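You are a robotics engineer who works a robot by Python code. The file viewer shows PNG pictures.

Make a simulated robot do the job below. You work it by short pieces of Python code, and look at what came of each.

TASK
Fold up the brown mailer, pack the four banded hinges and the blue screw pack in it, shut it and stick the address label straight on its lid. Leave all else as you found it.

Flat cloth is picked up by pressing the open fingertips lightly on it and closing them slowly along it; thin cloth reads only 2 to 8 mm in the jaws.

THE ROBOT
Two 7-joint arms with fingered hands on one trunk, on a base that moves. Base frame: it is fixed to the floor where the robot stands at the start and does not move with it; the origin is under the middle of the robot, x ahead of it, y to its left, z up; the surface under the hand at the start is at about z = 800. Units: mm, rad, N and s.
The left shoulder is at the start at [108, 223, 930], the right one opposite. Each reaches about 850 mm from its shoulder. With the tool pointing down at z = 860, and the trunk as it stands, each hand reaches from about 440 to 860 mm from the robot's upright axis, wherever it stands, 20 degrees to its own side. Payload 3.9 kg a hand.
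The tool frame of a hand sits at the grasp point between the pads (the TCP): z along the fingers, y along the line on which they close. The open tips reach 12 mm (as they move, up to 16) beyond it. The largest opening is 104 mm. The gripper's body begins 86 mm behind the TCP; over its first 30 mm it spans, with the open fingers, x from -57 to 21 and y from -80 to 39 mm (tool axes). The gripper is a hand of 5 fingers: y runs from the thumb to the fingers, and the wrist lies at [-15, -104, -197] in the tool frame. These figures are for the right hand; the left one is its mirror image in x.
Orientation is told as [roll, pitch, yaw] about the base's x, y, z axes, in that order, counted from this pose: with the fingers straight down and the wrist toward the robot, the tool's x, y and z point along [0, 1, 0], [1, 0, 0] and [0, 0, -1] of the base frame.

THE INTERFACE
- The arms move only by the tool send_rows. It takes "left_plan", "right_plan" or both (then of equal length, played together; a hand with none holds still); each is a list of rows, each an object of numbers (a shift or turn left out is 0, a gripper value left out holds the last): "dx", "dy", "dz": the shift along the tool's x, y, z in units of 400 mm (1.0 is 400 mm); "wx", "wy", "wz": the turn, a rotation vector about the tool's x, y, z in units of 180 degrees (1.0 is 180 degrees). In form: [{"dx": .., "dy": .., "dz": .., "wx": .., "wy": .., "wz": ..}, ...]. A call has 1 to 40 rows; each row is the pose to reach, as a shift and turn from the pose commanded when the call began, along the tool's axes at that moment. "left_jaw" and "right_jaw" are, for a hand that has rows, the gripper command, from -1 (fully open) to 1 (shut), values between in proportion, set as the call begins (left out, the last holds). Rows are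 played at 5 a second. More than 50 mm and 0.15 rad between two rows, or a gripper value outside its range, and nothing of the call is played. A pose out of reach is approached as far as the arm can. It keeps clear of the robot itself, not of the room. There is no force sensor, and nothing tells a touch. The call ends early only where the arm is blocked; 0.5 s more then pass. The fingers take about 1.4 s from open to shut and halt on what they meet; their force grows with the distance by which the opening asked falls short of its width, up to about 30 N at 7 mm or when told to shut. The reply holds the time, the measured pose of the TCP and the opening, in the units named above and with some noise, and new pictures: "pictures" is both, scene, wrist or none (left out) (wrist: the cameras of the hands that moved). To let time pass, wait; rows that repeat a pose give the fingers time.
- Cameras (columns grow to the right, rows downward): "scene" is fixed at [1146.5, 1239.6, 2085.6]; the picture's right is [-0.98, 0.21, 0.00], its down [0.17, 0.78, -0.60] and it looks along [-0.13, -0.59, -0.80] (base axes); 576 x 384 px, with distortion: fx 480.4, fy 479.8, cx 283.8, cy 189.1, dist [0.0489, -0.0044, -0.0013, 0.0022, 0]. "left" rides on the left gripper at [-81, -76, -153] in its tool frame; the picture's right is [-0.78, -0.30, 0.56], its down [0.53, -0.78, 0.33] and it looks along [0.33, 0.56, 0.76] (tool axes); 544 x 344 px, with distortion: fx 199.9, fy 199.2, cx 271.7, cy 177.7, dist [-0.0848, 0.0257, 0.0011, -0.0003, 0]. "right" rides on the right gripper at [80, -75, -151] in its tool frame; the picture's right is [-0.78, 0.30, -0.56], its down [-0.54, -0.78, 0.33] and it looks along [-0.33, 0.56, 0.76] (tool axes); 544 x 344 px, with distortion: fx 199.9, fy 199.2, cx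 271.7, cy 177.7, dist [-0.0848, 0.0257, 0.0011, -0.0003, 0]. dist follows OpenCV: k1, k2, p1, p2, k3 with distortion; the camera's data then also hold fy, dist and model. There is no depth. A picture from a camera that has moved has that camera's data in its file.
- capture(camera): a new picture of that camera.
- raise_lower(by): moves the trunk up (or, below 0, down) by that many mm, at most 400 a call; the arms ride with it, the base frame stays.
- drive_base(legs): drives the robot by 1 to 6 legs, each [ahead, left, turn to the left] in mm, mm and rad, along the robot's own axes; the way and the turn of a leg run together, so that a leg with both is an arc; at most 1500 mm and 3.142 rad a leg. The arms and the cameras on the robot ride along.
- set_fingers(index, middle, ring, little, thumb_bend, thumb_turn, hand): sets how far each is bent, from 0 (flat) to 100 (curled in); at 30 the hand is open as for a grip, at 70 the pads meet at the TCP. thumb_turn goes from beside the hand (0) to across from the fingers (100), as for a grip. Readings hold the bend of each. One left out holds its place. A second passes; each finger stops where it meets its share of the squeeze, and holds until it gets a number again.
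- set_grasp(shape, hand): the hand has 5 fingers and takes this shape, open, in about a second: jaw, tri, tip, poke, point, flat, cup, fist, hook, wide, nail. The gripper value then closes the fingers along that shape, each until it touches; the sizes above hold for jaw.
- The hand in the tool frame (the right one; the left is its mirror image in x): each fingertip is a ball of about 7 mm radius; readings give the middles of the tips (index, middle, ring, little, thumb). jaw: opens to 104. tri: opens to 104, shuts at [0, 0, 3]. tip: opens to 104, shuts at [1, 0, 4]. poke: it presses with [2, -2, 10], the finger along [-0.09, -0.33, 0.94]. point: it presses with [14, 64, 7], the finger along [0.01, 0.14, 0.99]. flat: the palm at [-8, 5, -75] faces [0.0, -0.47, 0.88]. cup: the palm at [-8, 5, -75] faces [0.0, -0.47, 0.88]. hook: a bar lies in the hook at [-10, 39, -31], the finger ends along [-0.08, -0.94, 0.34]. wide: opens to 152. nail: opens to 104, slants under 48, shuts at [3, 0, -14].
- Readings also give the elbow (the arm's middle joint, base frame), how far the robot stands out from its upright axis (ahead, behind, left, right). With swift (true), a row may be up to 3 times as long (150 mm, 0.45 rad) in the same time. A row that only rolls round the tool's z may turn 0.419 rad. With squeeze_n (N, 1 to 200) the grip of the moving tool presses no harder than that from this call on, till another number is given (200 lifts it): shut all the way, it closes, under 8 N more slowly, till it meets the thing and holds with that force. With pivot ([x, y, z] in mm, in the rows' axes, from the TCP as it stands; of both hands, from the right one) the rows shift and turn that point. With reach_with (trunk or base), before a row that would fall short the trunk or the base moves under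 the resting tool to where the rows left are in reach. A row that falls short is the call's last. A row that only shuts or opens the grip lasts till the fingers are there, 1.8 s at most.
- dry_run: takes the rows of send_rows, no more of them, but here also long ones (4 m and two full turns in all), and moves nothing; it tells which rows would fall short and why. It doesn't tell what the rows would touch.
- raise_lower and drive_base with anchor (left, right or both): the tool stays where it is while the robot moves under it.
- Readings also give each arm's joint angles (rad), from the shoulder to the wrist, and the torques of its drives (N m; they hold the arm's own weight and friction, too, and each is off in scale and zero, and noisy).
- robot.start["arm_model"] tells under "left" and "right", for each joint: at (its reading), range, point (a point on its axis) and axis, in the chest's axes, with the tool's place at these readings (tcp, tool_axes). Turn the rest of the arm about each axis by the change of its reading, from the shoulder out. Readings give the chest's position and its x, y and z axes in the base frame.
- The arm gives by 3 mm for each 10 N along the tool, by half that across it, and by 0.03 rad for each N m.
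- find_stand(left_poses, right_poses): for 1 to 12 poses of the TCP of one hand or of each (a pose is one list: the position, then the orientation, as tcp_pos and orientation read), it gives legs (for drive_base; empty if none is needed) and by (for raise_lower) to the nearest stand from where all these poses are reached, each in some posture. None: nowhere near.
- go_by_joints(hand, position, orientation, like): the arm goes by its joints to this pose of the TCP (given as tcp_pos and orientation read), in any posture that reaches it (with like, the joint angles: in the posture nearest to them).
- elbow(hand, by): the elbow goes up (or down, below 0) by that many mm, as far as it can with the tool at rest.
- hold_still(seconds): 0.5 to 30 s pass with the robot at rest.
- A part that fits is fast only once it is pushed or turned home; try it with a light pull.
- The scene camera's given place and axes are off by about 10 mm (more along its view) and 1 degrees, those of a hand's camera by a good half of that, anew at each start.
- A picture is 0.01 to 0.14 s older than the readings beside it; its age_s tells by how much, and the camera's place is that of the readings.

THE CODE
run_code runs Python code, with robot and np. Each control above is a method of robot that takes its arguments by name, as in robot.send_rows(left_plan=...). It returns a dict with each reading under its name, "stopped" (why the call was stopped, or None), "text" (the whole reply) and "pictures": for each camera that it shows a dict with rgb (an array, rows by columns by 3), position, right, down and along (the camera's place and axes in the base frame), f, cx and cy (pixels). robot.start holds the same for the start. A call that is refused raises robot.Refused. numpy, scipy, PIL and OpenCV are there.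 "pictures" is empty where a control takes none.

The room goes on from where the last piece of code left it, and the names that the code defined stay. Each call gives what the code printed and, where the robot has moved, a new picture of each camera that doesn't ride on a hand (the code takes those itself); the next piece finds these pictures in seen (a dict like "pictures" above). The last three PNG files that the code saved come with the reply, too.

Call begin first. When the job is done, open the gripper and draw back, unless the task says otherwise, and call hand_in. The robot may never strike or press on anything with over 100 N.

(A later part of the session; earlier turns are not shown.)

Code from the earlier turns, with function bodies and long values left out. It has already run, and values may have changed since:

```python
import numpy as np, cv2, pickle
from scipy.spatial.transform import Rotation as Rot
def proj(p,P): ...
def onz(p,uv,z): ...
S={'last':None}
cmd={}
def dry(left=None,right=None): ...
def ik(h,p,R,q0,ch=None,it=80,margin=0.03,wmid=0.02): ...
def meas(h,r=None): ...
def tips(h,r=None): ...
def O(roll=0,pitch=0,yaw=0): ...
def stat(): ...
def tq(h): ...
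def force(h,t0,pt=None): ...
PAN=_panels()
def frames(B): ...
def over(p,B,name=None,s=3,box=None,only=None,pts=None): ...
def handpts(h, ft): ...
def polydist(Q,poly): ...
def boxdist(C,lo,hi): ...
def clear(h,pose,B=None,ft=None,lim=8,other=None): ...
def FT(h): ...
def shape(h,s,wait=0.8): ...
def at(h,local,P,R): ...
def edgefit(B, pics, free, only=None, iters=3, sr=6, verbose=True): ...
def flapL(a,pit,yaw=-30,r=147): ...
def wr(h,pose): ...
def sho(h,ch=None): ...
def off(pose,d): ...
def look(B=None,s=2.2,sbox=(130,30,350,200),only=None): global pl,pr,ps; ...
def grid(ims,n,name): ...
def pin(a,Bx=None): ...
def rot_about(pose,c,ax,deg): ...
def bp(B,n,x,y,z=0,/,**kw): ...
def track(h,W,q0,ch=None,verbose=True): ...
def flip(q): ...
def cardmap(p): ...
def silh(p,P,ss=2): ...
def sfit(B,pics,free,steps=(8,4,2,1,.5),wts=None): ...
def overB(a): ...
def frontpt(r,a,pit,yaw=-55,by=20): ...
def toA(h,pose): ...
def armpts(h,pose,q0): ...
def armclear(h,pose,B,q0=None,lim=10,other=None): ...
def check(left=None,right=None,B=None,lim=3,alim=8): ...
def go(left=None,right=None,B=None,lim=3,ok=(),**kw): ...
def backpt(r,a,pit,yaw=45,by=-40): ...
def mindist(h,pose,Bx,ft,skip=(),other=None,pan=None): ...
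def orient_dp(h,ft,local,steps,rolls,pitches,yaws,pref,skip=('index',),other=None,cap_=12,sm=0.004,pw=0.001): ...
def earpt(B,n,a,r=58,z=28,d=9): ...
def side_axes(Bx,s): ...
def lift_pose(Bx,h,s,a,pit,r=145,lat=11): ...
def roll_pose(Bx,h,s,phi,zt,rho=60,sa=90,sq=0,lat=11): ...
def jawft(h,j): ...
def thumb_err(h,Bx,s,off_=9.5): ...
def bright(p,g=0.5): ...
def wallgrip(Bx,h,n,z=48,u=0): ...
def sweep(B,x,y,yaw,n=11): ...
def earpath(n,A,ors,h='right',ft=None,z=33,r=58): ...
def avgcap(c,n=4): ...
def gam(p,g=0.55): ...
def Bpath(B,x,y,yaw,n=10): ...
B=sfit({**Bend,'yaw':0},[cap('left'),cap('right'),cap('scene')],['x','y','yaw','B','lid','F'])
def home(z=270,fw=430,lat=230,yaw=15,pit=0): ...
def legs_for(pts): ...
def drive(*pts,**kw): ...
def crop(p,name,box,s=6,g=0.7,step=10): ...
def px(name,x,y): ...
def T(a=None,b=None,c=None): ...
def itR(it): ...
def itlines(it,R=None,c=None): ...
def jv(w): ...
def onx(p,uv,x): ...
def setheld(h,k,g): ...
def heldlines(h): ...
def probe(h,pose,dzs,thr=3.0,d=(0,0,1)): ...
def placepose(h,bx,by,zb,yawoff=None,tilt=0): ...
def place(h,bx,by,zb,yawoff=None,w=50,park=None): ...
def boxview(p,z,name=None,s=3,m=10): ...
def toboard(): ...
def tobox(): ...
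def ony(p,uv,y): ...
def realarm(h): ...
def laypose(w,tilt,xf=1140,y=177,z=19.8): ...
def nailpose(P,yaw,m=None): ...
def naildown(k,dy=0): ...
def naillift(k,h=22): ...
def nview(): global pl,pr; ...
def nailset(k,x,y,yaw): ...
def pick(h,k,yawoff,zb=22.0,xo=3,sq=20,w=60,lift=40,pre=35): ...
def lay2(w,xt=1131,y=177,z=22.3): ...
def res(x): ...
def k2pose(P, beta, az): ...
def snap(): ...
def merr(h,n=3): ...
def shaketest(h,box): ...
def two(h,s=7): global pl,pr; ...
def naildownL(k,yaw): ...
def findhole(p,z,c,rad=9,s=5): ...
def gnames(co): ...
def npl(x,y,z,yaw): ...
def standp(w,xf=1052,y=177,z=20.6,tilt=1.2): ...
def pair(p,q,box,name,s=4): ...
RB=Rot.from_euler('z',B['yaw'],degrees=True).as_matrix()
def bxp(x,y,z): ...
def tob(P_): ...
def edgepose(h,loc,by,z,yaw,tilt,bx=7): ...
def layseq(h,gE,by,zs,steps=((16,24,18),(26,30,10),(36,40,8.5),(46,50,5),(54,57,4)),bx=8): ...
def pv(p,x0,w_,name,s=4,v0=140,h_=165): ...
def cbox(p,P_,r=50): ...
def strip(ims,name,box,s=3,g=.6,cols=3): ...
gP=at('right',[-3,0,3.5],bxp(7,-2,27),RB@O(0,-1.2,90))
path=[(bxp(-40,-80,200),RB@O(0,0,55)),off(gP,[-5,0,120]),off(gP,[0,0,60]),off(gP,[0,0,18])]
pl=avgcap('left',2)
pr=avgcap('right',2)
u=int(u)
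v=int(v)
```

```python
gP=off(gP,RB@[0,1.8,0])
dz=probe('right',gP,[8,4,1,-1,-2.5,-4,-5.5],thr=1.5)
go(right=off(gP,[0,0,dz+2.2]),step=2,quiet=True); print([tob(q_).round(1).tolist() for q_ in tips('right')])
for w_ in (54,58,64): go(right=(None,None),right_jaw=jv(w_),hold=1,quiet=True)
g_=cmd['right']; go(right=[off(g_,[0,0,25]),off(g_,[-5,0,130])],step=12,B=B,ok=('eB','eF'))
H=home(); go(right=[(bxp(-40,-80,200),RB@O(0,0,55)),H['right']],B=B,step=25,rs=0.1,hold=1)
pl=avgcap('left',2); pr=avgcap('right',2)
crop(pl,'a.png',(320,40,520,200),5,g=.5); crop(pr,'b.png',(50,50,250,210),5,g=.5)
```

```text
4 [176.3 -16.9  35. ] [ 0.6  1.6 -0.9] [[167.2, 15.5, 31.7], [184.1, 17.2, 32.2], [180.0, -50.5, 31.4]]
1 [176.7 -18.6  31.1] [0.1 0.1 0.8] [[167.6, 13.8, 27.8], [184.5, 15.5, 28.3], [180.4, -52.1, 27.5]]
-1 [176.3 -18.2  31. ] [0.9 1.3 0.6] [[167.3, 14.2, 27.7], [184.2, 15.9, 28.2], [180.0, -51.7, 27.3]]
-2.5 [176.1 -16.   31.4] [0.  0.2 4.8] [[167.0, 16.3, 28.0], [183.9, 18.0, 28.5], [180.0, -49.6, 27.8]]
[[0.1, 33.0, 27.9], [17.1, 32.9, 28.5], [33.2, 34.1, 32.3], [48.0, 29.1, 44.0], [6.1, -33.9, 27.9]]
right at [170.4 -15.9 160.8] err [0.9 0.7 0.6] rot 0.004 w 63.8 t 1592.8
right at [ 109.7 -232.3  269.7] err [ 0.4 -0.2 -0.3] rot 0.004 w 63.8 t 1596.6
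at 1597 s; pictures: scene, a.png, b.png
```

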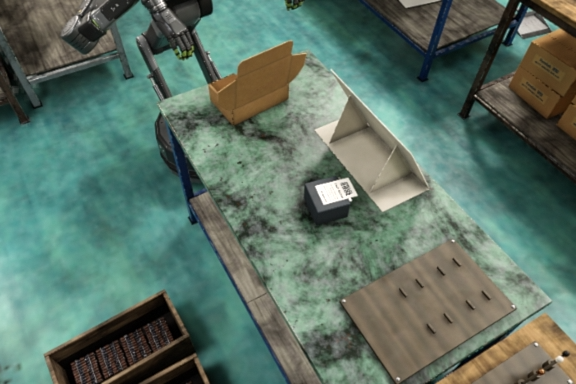

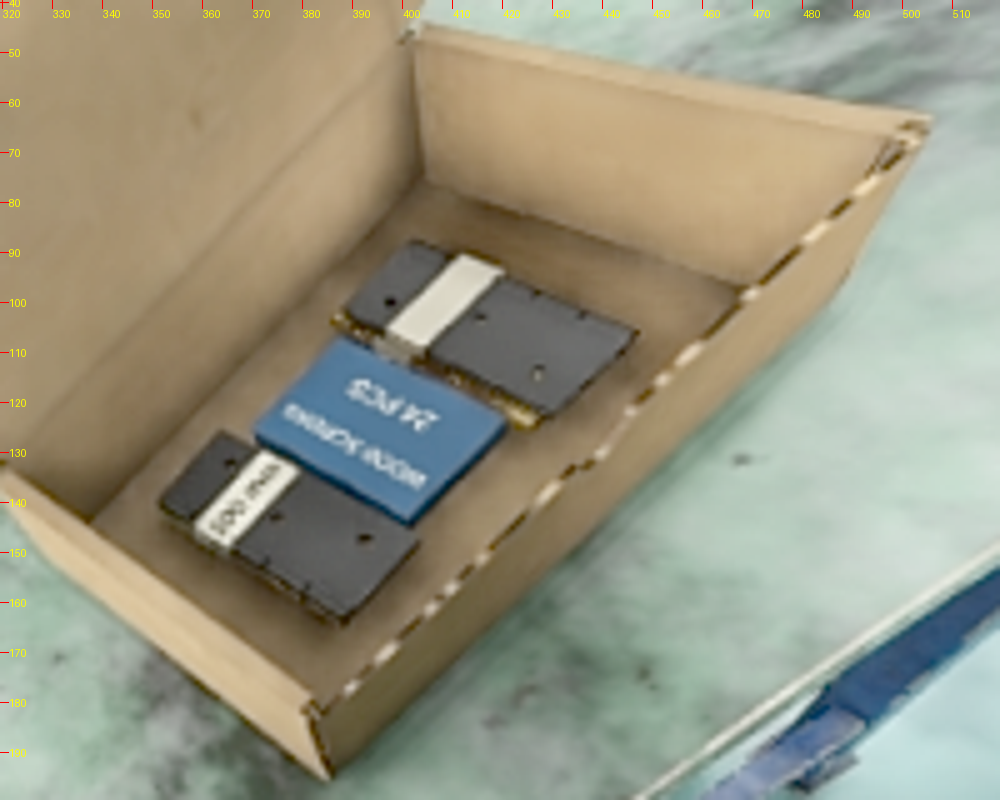

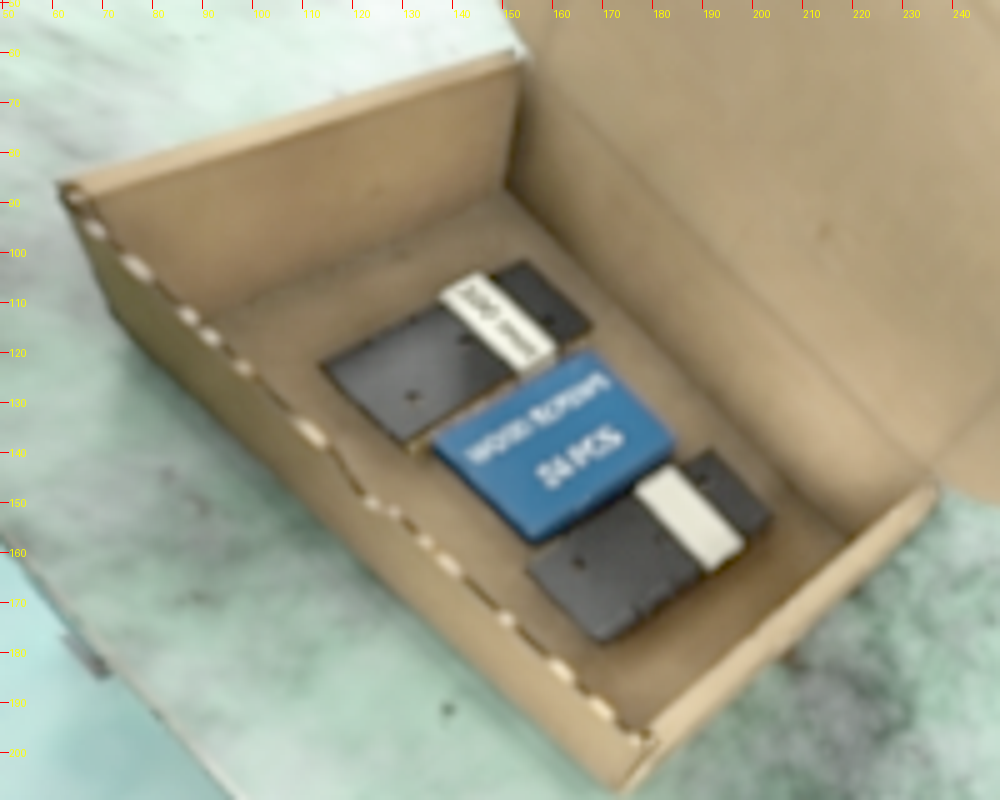

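```python
shape('left','point'); shape('right','point')
print(FT('left').round(1)); print(FT('right').round(1))
pl=avgcap('left',2); pr=avgcap('right',2); ps=avgcap('scene',2)
B2=sfit(B,[pl,pr,ps],['x','y','yaw','lid','tuck','dL','dR']); print(B2)
print(mindist('right',cmd['right'],B,FT('right')))
print(clear('right',cmd['right'],B))
```

```text
[[-13.6  63.5   0.2]
 [  9.2  -6.7 -57.4]
 [ 24.7 -10.5 -62.6]
 [ 36.9 -10.1 -66.8]
 [-16.2  31.  -26.8]]
[[ 14.9  62.5   0.1]
 [-10.5  -6.8 -57.8]
 [-23.9  -9.9 -62. ]
 [-37.3 -10.2 -66.9]
 [ 18.6  31.7 -27.3]]
{'x': 171.25, 'y': -16.75, 'yaw': 6.0, 'lid': -8.5, 'tuck': -6.5, 'dL': -3.0, 'dR': -2.5}
{'x': 171.25, 'y': -16.75, 'yaw': 6.0, 'sR': 90, 'B': 89.0, 'lid': -8.5, 'dR': -2.5, 'tuck': -6.5, 'F': 87.5, 'eFR': 90, 'eFL': 93, 'eBR': 90, 'iR': 90, 'tR': 90, 'eBL': 97, 'sL': 90, 'iL': 90, 'tL': 90, 'dL': -3.0}
(np.float64(140.27612878500014), 'dR:index')
{}
at 1601 s; pictures: scene
```

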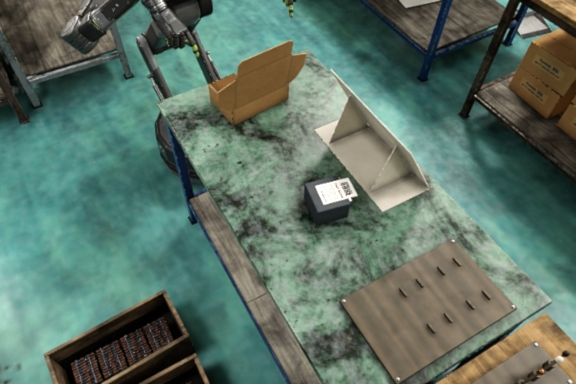

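```python
B={**B2,'lid':-9.5,'tuck':-3,'dL':-1,'dR':-1,'x':171.0}
ftL,ftR=FT('left'),FT('right')
def OB(r,p,y): return RB@O(r,p,y)
def supp(Bx,R_,s=85,y=70,gap=0): return at('left',ftL[0],bp(Bx,'lid',161+s,y,8.5+gap),R_)
def pushT(Bx,R_,d=58,y=-40,gap=0): return at('right',ftR[0],bp(Bx,'tuck',320+d,y,-8.5-gap),R_)
print(tob(bp(B,'lid',161+85,70,8.5)),tob(bp(B,'tuck',378,-40,-8.5)),tob(bp(B,'tuck',378,-40,-8.5,tuck=100)))
for o_ in ((0,-50,-20),(0,-60,-30),(0,-45,-40),(0,-60,-45),(20,-55,-30),(-20,-55,-30),(0,-70,-40)):
    g=supp(B,OB(*o_)); print(o_,[ (round(float(a_),1),b_) for a_,b_ in [mindist('left',g,{**B,'tuck':t_},ftL,skip=('index',)) for t_ in (0,105)]], mindist('left',g,{**B,'tuck':105},ftL,pan=['tuck']) , tob(wr('left',g)).round(), armclear('left',g,B))
for o_ in ((0,10,20),(0,0,30),(0,0,60),(-15,0,60),(15,0,60),(0,-15,70),(0,10,45)):
    print(o_,[(t_,round(float(mindist('right',pushT({**B,'tuck':t_},OB(*o_)),{**B,'tuck':t_},ftR,skip=('index',))[0]),1),round(float(mindist('right',pushT({**B,'tuck':t_},OB(*o_)),{**B,'tuck':t_},ftR)[0]),1)) for t_ in (-3,30,60,100)], armclear('right',pushT(B,OB(*o_)),B))
```

```text
[ 90.01981926  70.         165.61356087] [133.66789029 -40.         291.23859186] [ 53.93929888 -40.         245.83123747]
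Traceback (most recent call last):
  File "code242", line 8, in <module>
    g=supp(B,OB(*o_)); print(o_,[ (round(float(a_),1),b_) for a_,b_ in [mindist('left',g,{**B,'tuck':t_},ftL,skip=('index',)) for t_ in (0,105)]], mindist('left',g,{**B,'tuck':105},ftL,pan=['tuck']) , tob(wr('left',g)).round(), armclear('left',g,B))
                                                                                                                                                   ~~~~~~~^^^^^^^^^^^^^^^^^^^^^^^^^^^^^^^^^^^^^^^^^^^^
TypeError: list indices must be integers or slices, not str
at 1601 s; pictures: none, as the robot has not moved
```

```python
def dists(h,pose,Bx,ft,skip=(),top=3):
    C_,R_,N_=handpts(h,ft); C_=C_@pose[1].T+pose[0]; F_=frames(Bx); out=[]
    keep=np.array([not any(s_ in n_ for s_ in skip) for n_ in N_])
    for n_ in PAN:
        Q_=(C_-F_[n_][1])@F_[n_][0]; d_=polydist(Q_,PAN[n_][3])-R_-1.5; d_=np.where(keep,d_,1e3); k_=d_.argmin(); out.append((round(float(d_[k_]),1),n_+':'+N_[k_]))
    d_=np.where(keep,C_[:,2]-R_,1e3); out.append((round(float(d_.min()),1),'table:'+N_[d_.argmin()]))
    return sorted(out)[:top]
print(set(handpts('left',ftL)[2]))
for o_ in ((0,-50,-20),(0,-60,-30),(0,-45,-40),(0,-60,-45),(20,-55,-30),(-20,-55,-30),(0,-70,-40)):
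    g=supp(B,OB(*o_)); print(o_,dists('left',g,{**B,'tuck':105},ftL), tob(wr('left',g)).round(), armclear('left',g,B)[-1] if isinstance(armclear('left',g,B),tuple) else armclear('left',g,B))
for o_ in ((0,10,20),(0,0,30),(0,0,60),(-15,0,60),(15,0,60),(0,-15,70),(0,10,45)):
    print(o_,[(t_,dists('right',pushT({**B,'tuck':t_},OB(*o_)),{**B,'tuck':t_},ftR,top=1),dists('right',pushT({**B,'tuck':t_},OB(*o_)),{**B,'tuck':t_},ftR,skip=('index',),top=1)) for t_ in (-3,30,100)])
```

```text
{np.str_('little'), np.str_('ring'), np.str_('palm'), np.str_('cam'), np.str_('middle'), np.str_('thumb'), np.str_('wrist'), np.str_('index')}
(0, -50, -20) [(-0.5, 'lid:index'), (33.1, 'tuck:index'), (35.5, 'dL:index')] [-143.  185.  164.] {}
(0, -60, -30) [(-0.5, 'lid:index'), (25.8, 'dL:little'), (27.5, 'iL:thumb')] [-116.  222.  119.] {}
(0, -45, -40) [(-0.5, 'lid:index'), (16.0, 'dL:little'), (28.4, 'tuck:index')] [-89. 258. 187.] {}
(0, -60, -45) [(-0.5, 'lid:index'), (4.7, 'dL:little'), (28.7, 'sL:thumb')] [-70. 270. 119.] {}
(20, -55, -30) [(-0.5, 'lid:index'), (30.3, 'sL:wrist'), (30.9, 'tL:wrist')] [-152.  163.  140.] {}
(-20, -55, -30) [(-0.5, 'lid:index'), (3.7, 'dL:little'), (33.3, 'sL:thumb')] [-71. 272. 129.] {}
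(0, -70, -40) [(-0.5, 'lid:index'), (0.5, 'sL:cam'), (1.3, 'F:cam')] [-77. 248.  76.] {}
(0, 10, 20) [(-3, [(-3.3, 'tuck:index')], [(16.5, 'tuck:thumb')]), (30, [(-0.5, 'tuck:index')], [(14.4, 'tuck:thumb')]), (100, [(-0.5, 'tuck:index')], [(32.7, 'tuck:thumb')])]
(0, 0, 30) [(-3, [(-5.9, 'tuck:index')], [(16.9, 'tuck:thumb')]), (30, [(-0.5, 'tuck:index')], [(12.4, 'tuck:thumb')]), (100, [(-0.5, 'tuck:index')], [(28.9, 'tuck:thumb')])]
(0, 0, 60) [(-3, [(-4.5, 'tuck:index')], [(8.2, 'tuck:thumb')]), (30, [(-0.5, 'tuck:index')], [(7.0, 'tuck:thumb')]), (100, [(-0.5, 'tuck:index')], [(26.8, 'tuck:thumb')])]
(-15, 0, 60) [(-3, [(-7.9, 'tuck:index')], [(12.6, 'tuck:thumb')]), (30, [(-0.5, 'tuck:index')], [(8.4, 'tuck:thumb')]), (100, [(-0.5, 'tuck:index')], [(25.9, 'tuck:thumb')])]
(15, 0, 60) [(-3, [(-0.5, 'tuck:index')], [(3.6, 'tuck:thumb')]), (30, [(-0.5, 'tuck:index')], [(6.2, 'tuck:thumb')]), (100, [(-0.5, 'tuck:index')], [(26.8, 'tuck:thumb')])]
(0, -15, 70) [(-3, [(-5.9, 'tuck:index')], [(2.5, 'tuck:thumb')]), (30, [(-2.5, 'tuck:thumb')], [(-2.5, 'tuck:thumb')]), (100, [(-0.5, 'tuck:index')], [(15.4, 'tuck:thumb')])]
(0, 10, 45) [(-3, [(-2.9, 'tuck:index')], [(12.9, 'tuck:thumb')]), (30, [(-0.5, 'tuck:index')], [(12.4, 'tuck:thumb')]), (100, [(-0.5, 'tuck:index')], [(32.0, 'tuck:thumb')])]
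at 1601 s; pictures: none, as the robot has not moved
```

```python
RS=OB(0,-48,-22); RT=OB(0,10,30)
gS=supp(B,RS,gap=1); gT=pushT(B,RT,gap=12)
pL_=[(bxp(-20,130,250),OB(0,-25,-20)),supp(B,RS,gap=50),supp(B,RS,gap=15),gS]
pR_=[off(gT,RB@[-110,-60,50]),off(gT,RB@[-20,0,50]),off(gT,[0,0,30]),gT]
print(dry(left=pL_,right=pR_)); print(check(left=pL_,right=pR_,B=B))
go(left=pL_[:3],right=pR_[:3],B=B,step=20,rs=0.1); go(left=pL_[3:],right=pR_[3:],step=6,hold=2); tL0,tR0=tq('left'),tq('right')
stat(); look(B)
```

```text
every row is in reach
left fingertips at the last pose, as now bent (base frame): [[859.0, -96.0, 965.0], [838.0, -186.0, 951.0], [822.0, -192.0, 952.0], [810.0, -196.0, 955.0], [863.0, -137.0, 959.0]]
right fingertips at the last pose, as now bent (base frame): [[938.0, 1.0, 1089.0], [1000.0, -15.0, 1157.0], [1011.0, -4.0, 1162.0], [1017.0, 6.0, 1167.0], [958.0, -18.0, 1121.0]]
{('l', 3, 'lid:index'): 1}
left at [202.6  87.4 121.3] err [1.3 1.8 0. ] rot 0.006 w 0.2 t 1605.8
right at [280.9 -89.2 330.3] err [2.2 0.4 0.9] rot 0.003 w 0.0 t 1605.8
left at [217.1  88.9 117.3] err [ 2.1  1.9 -1.4] rot 0.006 w 96.2 t 1608.2
right at [278.6 -91.3 300.5] err [-0.1 -1.7  1.1] rot 0.003 w 0.0 t 1608.2
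left [217.1  88.9 117.3] [  0.3 -48.  -16. ] point 96.2 [29.0, 100.0, 100.0, 100.0, 99.0, 87.0] q [0.703, 0.684, -1.073, 1.834, -0.485, -0.595, 1.398] elbow [-197.  382.  181.]
right [278.6 -91.3 300.5] [-0.1 10.1 36.1] point 0.0 [29.0, 100.0, 100.0, 100.0, 99.0, 87.0] q [1.58, 0.3, -0.998, 1.056, 1.176, -1.573, 0.127] elbow [  23. -320.  383.]
robot [-342.661  -48.991    0.106] chest [-363.  -55.  381.] tilt 0.036 [-296.0, 95.0] t 1608.2
at 1608 s; pictures: scene, a.png, b.png, c.png
```

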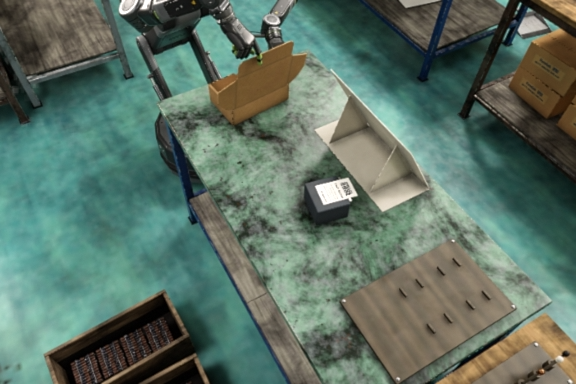

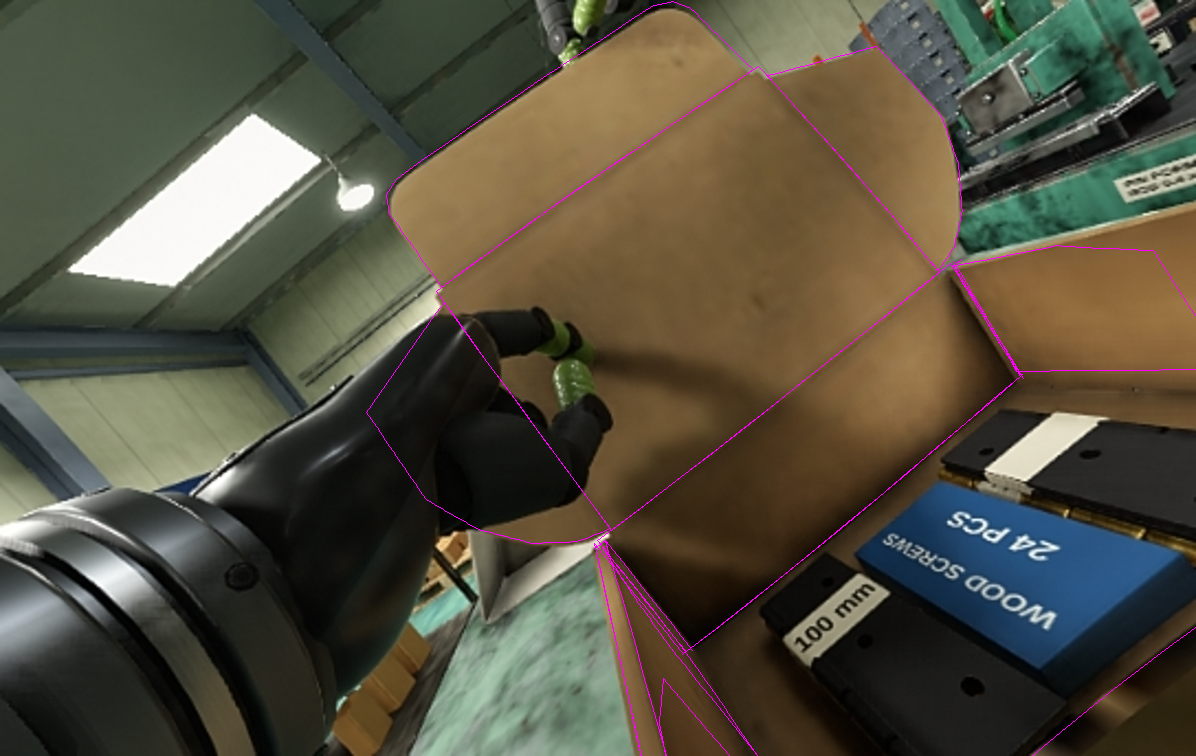

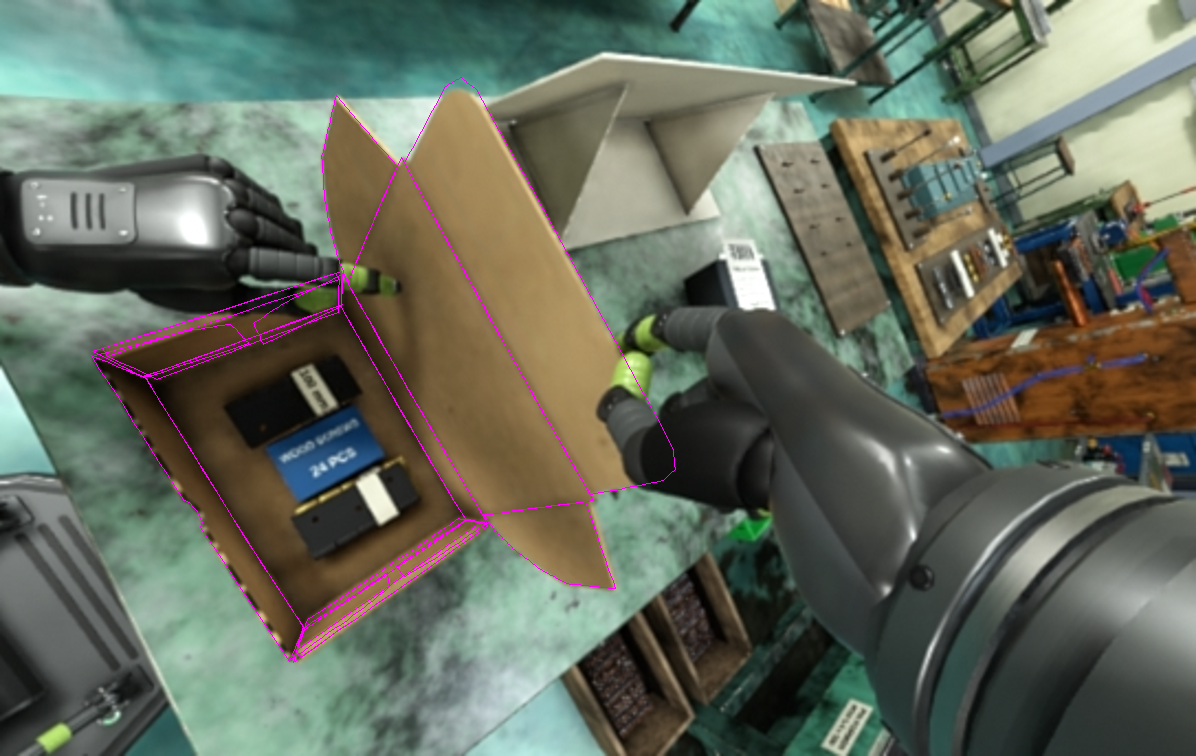

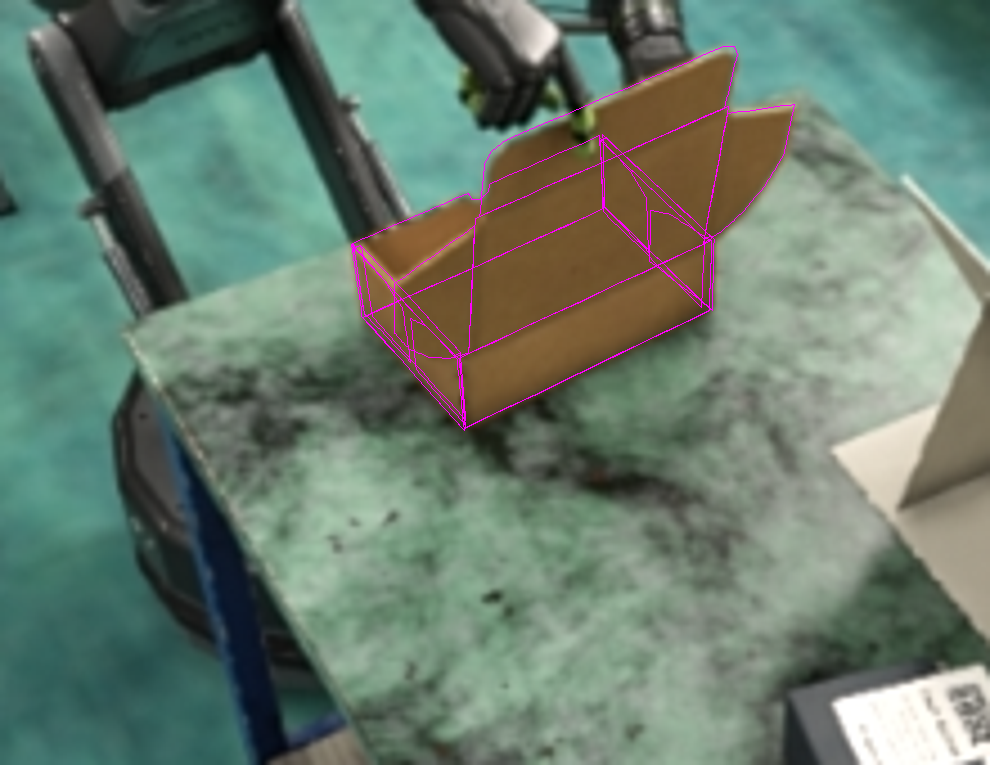

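```python
def RTk(t_): k_=np.clip(t_/100,0,1); return OB(0,10-18*k_,30+10*k_)
pR_=[pushT({**B,'tuck':t_},RTk(t_),d=55) for t_ in (-3,5,15,25,35,45,55)]
print(dry(right=pR_))
go(right=pR_,step=7,hold=2); print(force('left',tL0).round(1),force('right',tR0).round(1),FT('left')[0].round(1),FT('right')[0].round(1))
look({**B,'tuck':55})
```

```text
every row is in reach
right fingertips at the last pose, as now bent (base frame): [[964.0, -59.0, 1082.0], [1036.0, -75.0, 1139.0], [1047.0, -64.0, 1144.0], [1053.0, -54.0, 1149.0], [989.0, -79.0, 1109.0]]
right at [ 217.4 -100.3  284.5] err [0.2 0.5 2.3] rot 0.008 w 0.0 t 1611.9
[-5.4 -1.2  1.8] [1.5 2.4 5.4] [-13.5  62.1  -0.3] [12.8 63.8  0.8]
at 1612 s; pictures: scene, a.png, b.png, c.png
```

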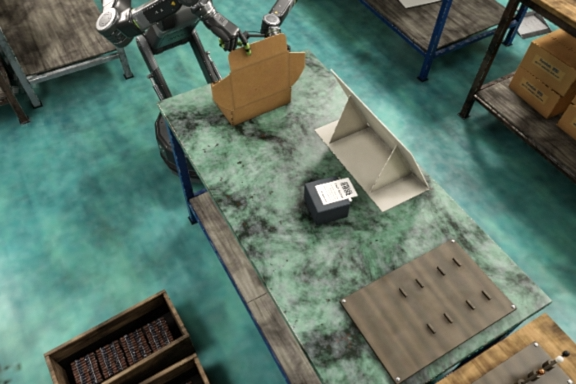

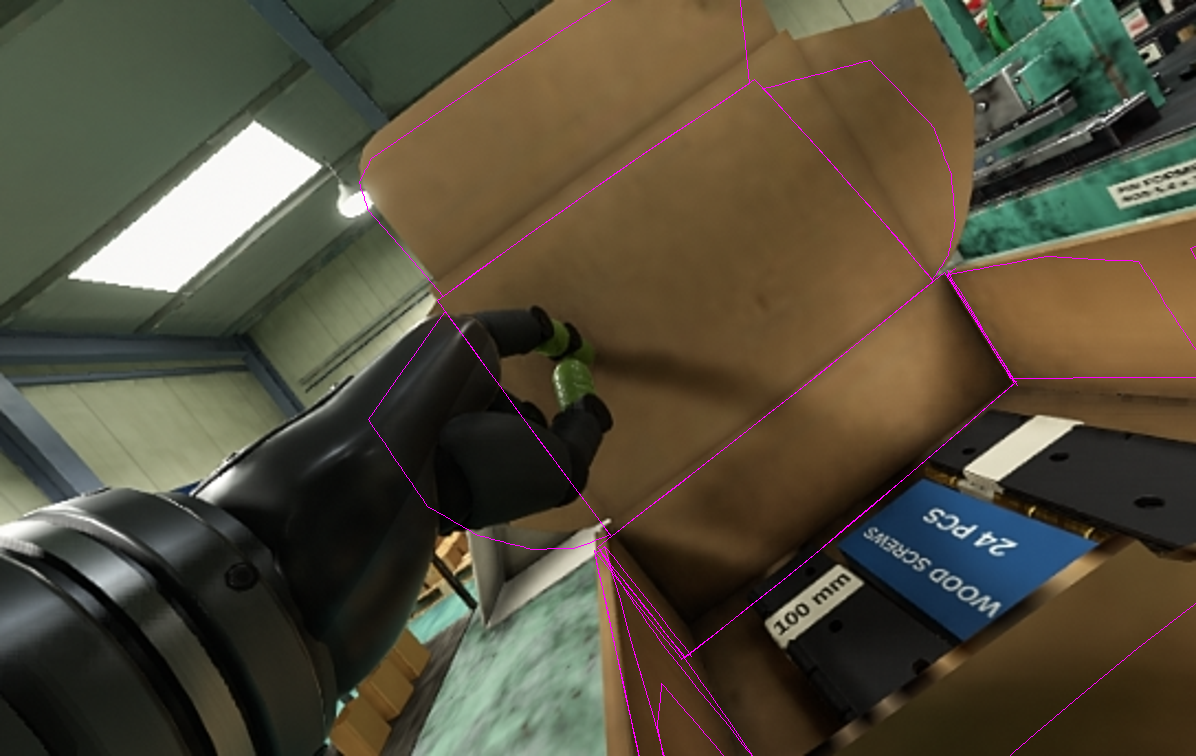

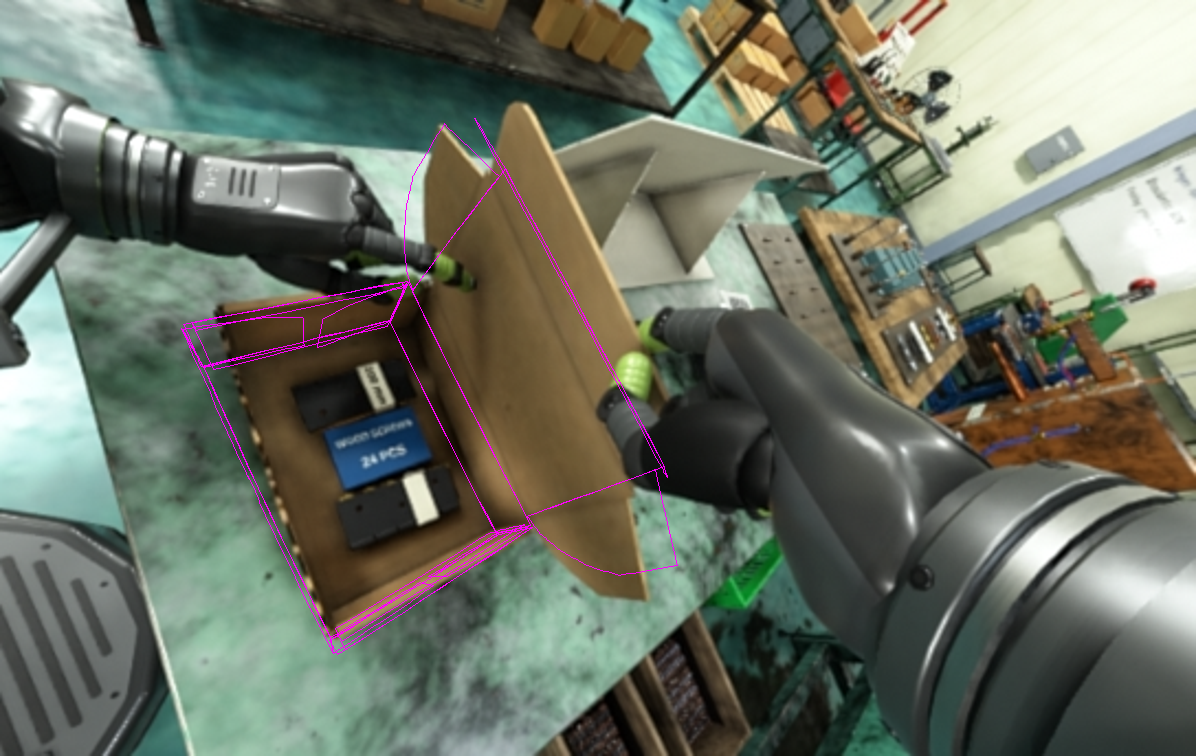

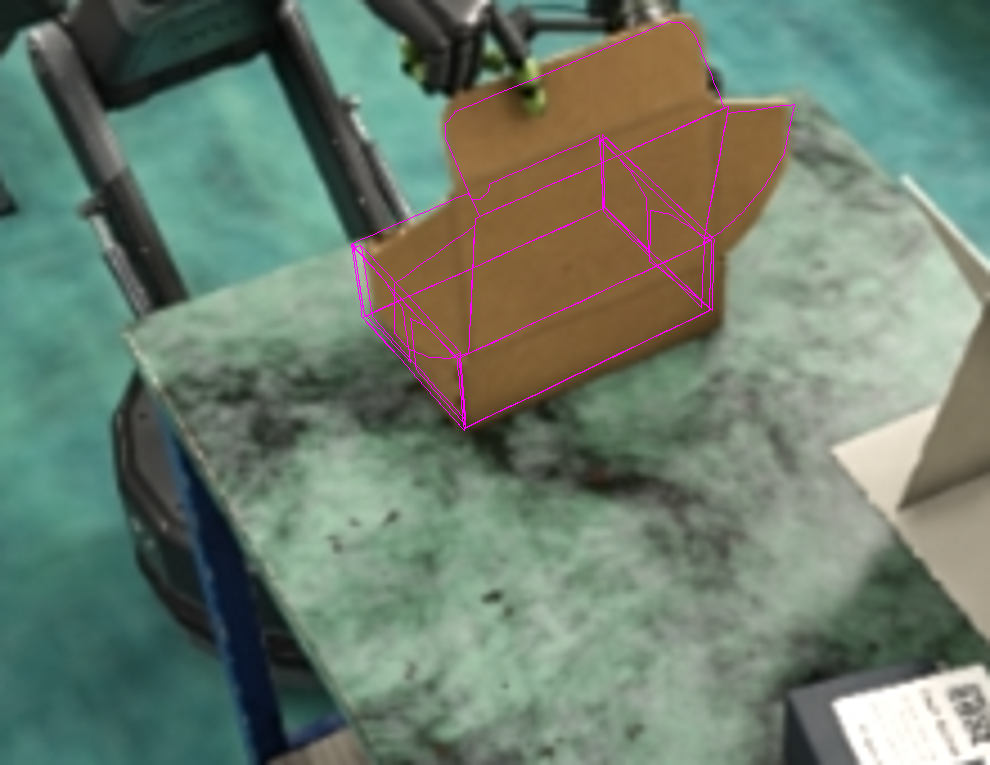

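```python
Bl=sfit({**B,'x':183,'y':-14,'yaw':0,'lid':5,'tuck':25},[pl,pr,ps],['x','y','yaw','B','lid','tuck','dL','dR'])
pR_=[pushT({**B,'tuck':t_},RTk(t_),d=55) for t_ in (45,35,25,15,5,-3)]
go(right=pR_+[pushT({**B,'tuck':-3},RT,d=55,gap=25)],step=7,hold=1); go(left=[supp(B,RS,gap=25)],step=8,hold=2)
look(B)
Bn=sfit({**Bl,'lid':-5,'tuck':3},[pl,pr,ps],['x','y','yaw','B','lid','tuck','dL','dR']); look(Bn)
```

```text
{'x': 182.0, 'y': -12.0, 'yaw': 1.25, 'B': 90.0, 'lid': 2.5, 'tuck': 8.0, 'dL': -0.5, 'dR': 0.0}
right at [291.9 -88.6 293.8] err [ 1.3 -0.3  0.4] rot 0.002 w 0.0 t 1615.5
left at [193.2  86.1 121.7] err [ 1.7  1.6 -1.4] rot 0.003 w 0.0 t 1616.6
{'x': 181.0, 'y': -11.5, 'yaw': 0.75, 'B': 92.5, 'lid': -8.75, 'tuck': 1.5, 'dL': -3.5, 'dR': -5.0}
at 1617 s; pictures: scene, a.png, b.png, c.png
```

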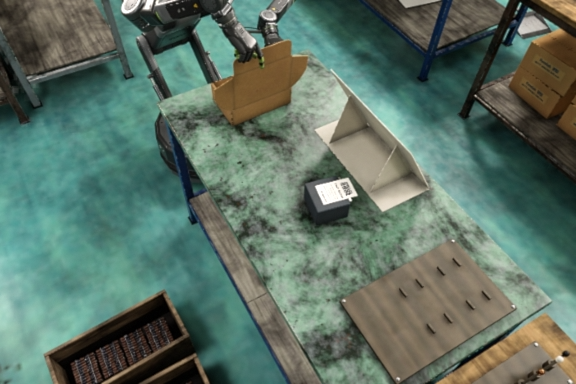

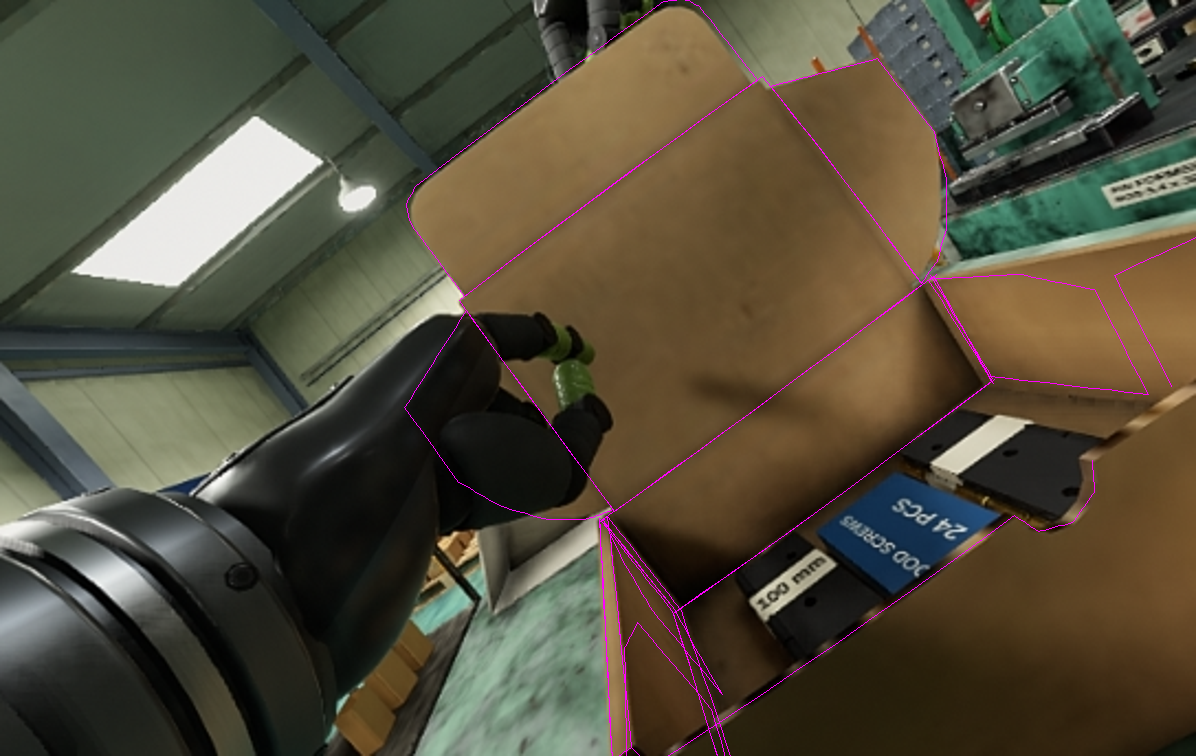

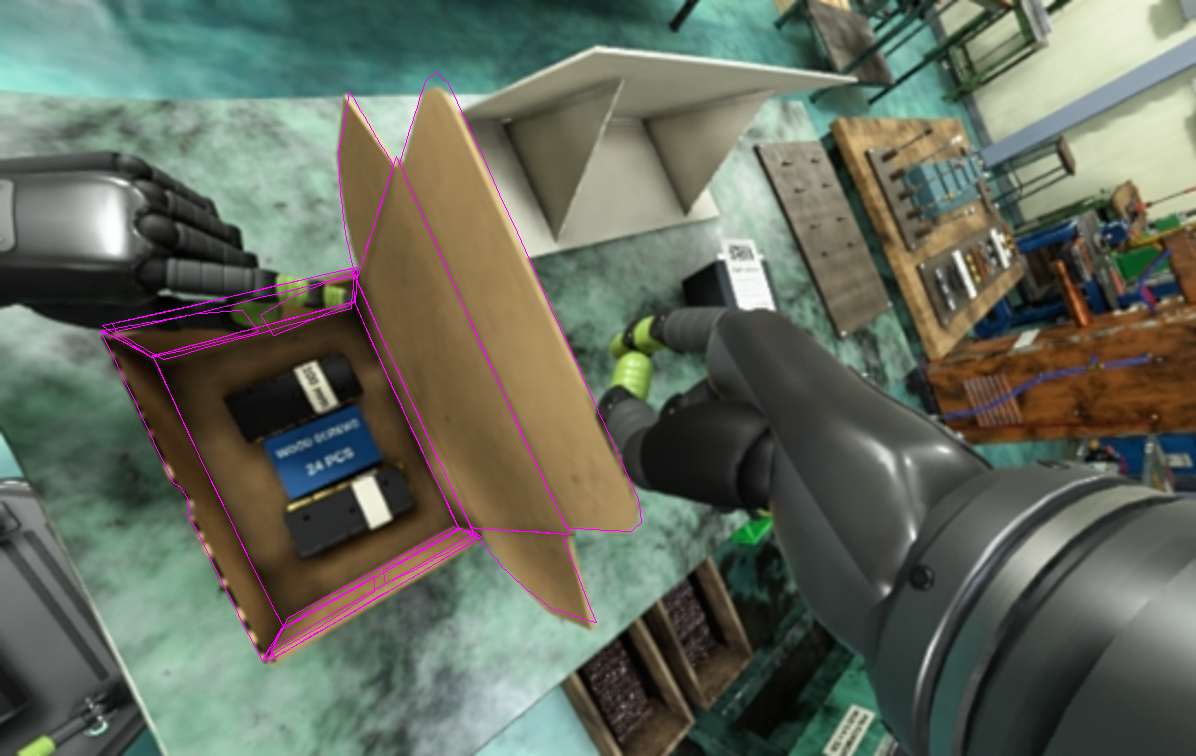

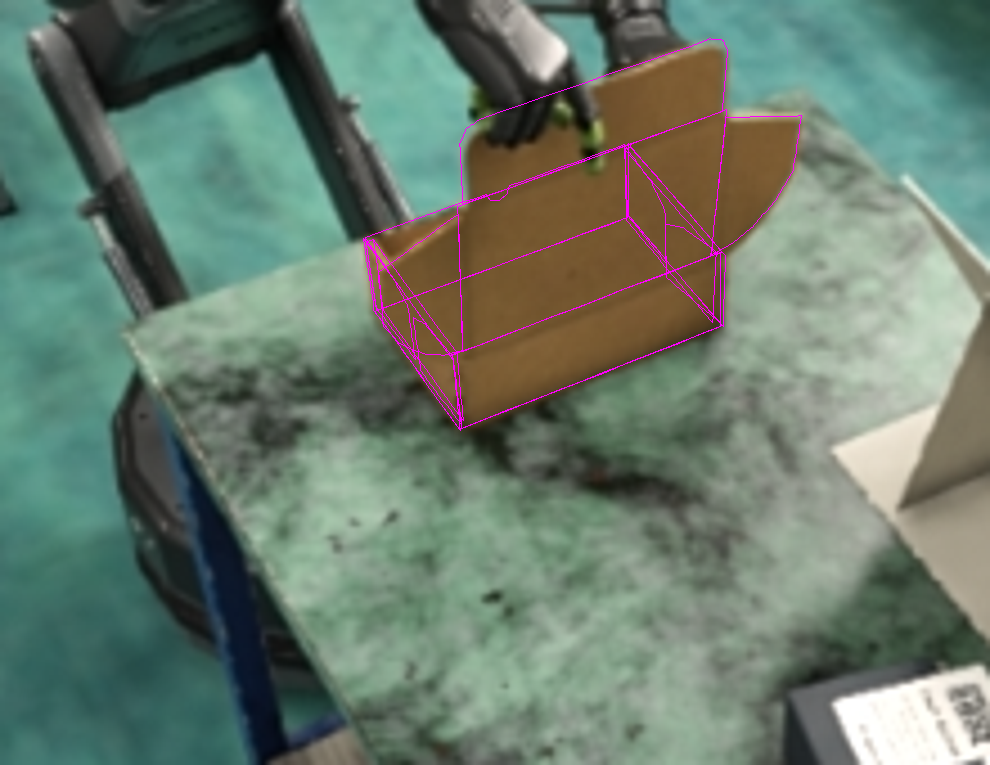

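```python
B={**Bn,'dL':-2,'dR':-2,'B':91,'lid':-7}; RB=Rot.from_euler('z',B['yaw'],degrees=True).as_matrix()
for s_ in (132,138):
  for o_ in ((-90,0,45),(-80,0,45),(-80,0,55),(-85,0,35),(-90,-15,45),(-90,15,45),(-75,0,40)):
    g=supp(B,OB(*o_),s=s_,y=10); q_,e_,er_,pts_=ik('left',g[0],g[1],np.array(S['last']['left_joint angles']))
    print(s_,o_,dists('left',g,{**B,'tuck':100},ftL), tob(wr('left',g)).round(), round(e_,1),round(er_,2),np.round(q_,2))
```

```text
132 (-90, 0, 45) [(-0.5, 'lid:index'), (10.2, 'tuck:thumb'), (72.0, 'F:wrist')] [-172.   31.  184.] 0.0 0.0 [ 0.31 -0.08 -0.55  1.75 -0.61 -0.56  2.19]
132 (-80, 0, 45) [(-0.5, 'lid:index'), (4.3, 'tuck:index'), (84.6, 'dL:index')] [-174.   32.  219.] 0.0 0.0 [ 0.41  0.01 -0.64  1.82 -0.45 -0.84  2.08]
132 (-80, 0, 55) [(-0.5, 'lid:index'), (4.3, 'tuck:index'), (90.0, 'dL:index')] [-174.  -13.  219.] 0.0 0.0 [ 0.42 -0.11 -0.68  1.74 -0.74 -0.96  2.24]
132 (-85, 0, 35) [(-0.5, 'lid:index'), (7.4, 'tuck:thumb'), (77.3, 'dL:index')] [-166.   77.  201.] 0.0 0.0 [ 0.41  0.13 -0.61  1.82 -0.19 -0.61  2.  ]
132 (-90, -15, 45) [(-0.5, 'lid:index'), (16.1, 'tuck:index'), (38.4, 'F:wrist')] [-163.   40.  142.] 0.0 0.0 [ 0.24 -0.15 -0.43  1.64 -0.92 -0.24  2.19]
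132 (-90, 15, 45) [(-4.0, 'tuck:thumb'), (-0.5, 'lid:index'), (84.8, 'dL:index')] [-174.   30.  228.] 0.0 0.0 [ 0.37 -0.08 -0.56  1.83 -0.39 -0.83  2.22]
132 (-75, 0, 40) [(-1.7, 'tuck:index'), (-0.5, 'lid:index'), (81.6, 'dL:index')] [-170.   54.  236.] 0.0 0.0 [ 0.49  0.11 -0.67  1.86 -0.24 -0.91  1.98]
138 (-90, 0, 45) [(-0.5, 'lid:index'), (4.3, 'tuck:thumb'), (77.7, 'F:wrist')] [-172.   31.  190.] 0.0 0.0 [ 0.32 -0.07 -0.55  1.76 -0.6  -0.58  2.18]
138 (-80, 0, 45) [(-1.6, 'tuck:index'), (-0.5, 'lid:index'), (84.6, 'dL:index')] [-173.   32.  225.] 0.0 0.0 [ 0.43  0.01 -0.64  1.83 -0.44 -0.86  2.07]
138 (-80, 0, 55) [(-1.7, 'tuck:index'), (-0.5, 'lid:index'), (90.0, 'dL:index')] [-173.  -13.  225.] 0.0 0.0 [ 0.43 -0.11 -0.68  1.74 -0.72 -0.97  2.23]
138 (-85, 0, 35) [(-0.5, 'lid:index'), (1.4, 'tuck:thumb'), (77.3, 'dL:index')] [-165.   77.  207.] 0.0 0.0 [ 0.42  0.13 -0.61  1.83 -0.18 -0.63  2.  ]
138 (-90, -15, 45) [(-0.5, 'lid:index'), (10.2, 'tuck:index'), (44.2, 'F:wrist')] [-163.   40.  148.] 0.0 0.0 [ 0.25 -0.13 -0.44  1.65 -0.9  -0.27  2.18]
138 (-90, 15, 45) [(-9.9, 'tuck:thumb'), (-0.5, 'lid:index'), (84.8, 'dL:index')] [-173.   30.  234.] 0.0 0.0 [ 0.39 -0.08 -0.57  1.84 -0.38 -0.85  2.22]
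138 (-75, 0, 40) [(-6.9, 'tuck:index'), (-0.5, 'lid:index'), (81.6, 'dL:index')] [-169.   54.  242.] 0.0 0.0 [ 0.5   0.11 -0.67  1.87 -0.23 -0.93  1.97]
at 1617 s; pictures: none, as the robot has not moved
```

```python
RS=OB(-86,-8,35); RT=OB(0,10,30)
gS=supp(B,RS,s=135,y=10,gap=0); gT=pushT(B,RT,d=57,y=8,gap=14)
pL_=[off(supp(B,OB(-40,-30,5),s=110,y=40,gap=70),[0,0,10]),supp(B,RS,s=135,y=10,gap=60),supp(B,RS,s=135,y=10,gap=15)]
c_=cmd['right']; pR_=[off(c_,[0,0,25]),off(gT,[5,0,25]),gT]
print(dry(left=pL_,right=pR_)); print(check(left=pL_,right=pR_,B=B))
go(left=pL_,right=pR_,B=B,step=15,rs=0.1); go(left=gS,step=5,hold=2); tL0,tR0=tq('left'),tq('right')
print(check(right=[pushT({**B,'tuck':100},RTk(100),d=57,y=8)],B={**B,'tuck':100}))
go(right=[pushT({**B,'tuck':t_},RTk(t_),d=57,y=8) for t_ in (1,10,20,30,40)],step=6,hold=2); print(force('left',tL0).round(1),force('right',tR0).round(1),FT('left')[0].round(1),FT('right')[0].round(1))
look({**B,'tuck':40})
```

```text
every row is in reach
left fingertips at the last pose, as now bent (base frame): [[919.0, -78.0, 1016.0], [937.0, -165.0, 988.0], [933.0, -171.0, 972.0], [929.0, -174.0, 960.0], [928.0, -119.0, 1017.0]]
right fingertips at the last pose, as now bent (base frame): [[906.0, -25.0, 1094.0], [965.0, -47.0, 1162.0], [977.0, -37.0, 1168.0], [984.0, -27.0, 1173.0], [923.0, -46.0, 1126.0]]
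{}
left at [202.5 -33.2 194.1] err [ 0.9  2.1 -0.8] rot 0.008 w 0.0 t 1621.2
right at [259.8 -47.2 305. ] err [ 0.5 -1.1  0.4] rot 0.006 w 0.0 t 1621.2
left at [218.1 -32.4 191.2] err [ 1.6  2.7 -2.2] rot 0.008 w 0.0 t 1622.3
{('r', 0, 'tuck:index'): 0}
right at [212.  -51.6 295.3] err [ 2.  -1.3  1.5] rot 0.015 w 0.0 t 1625.4
[-9.   2.4 -0.2] [ 6.  -0.2  2.6] [-14.5  60.9   1.3] [14.1 64.4 -1.5]
at 1626 s; pictures: scene, a.png, b.png, c.png
```

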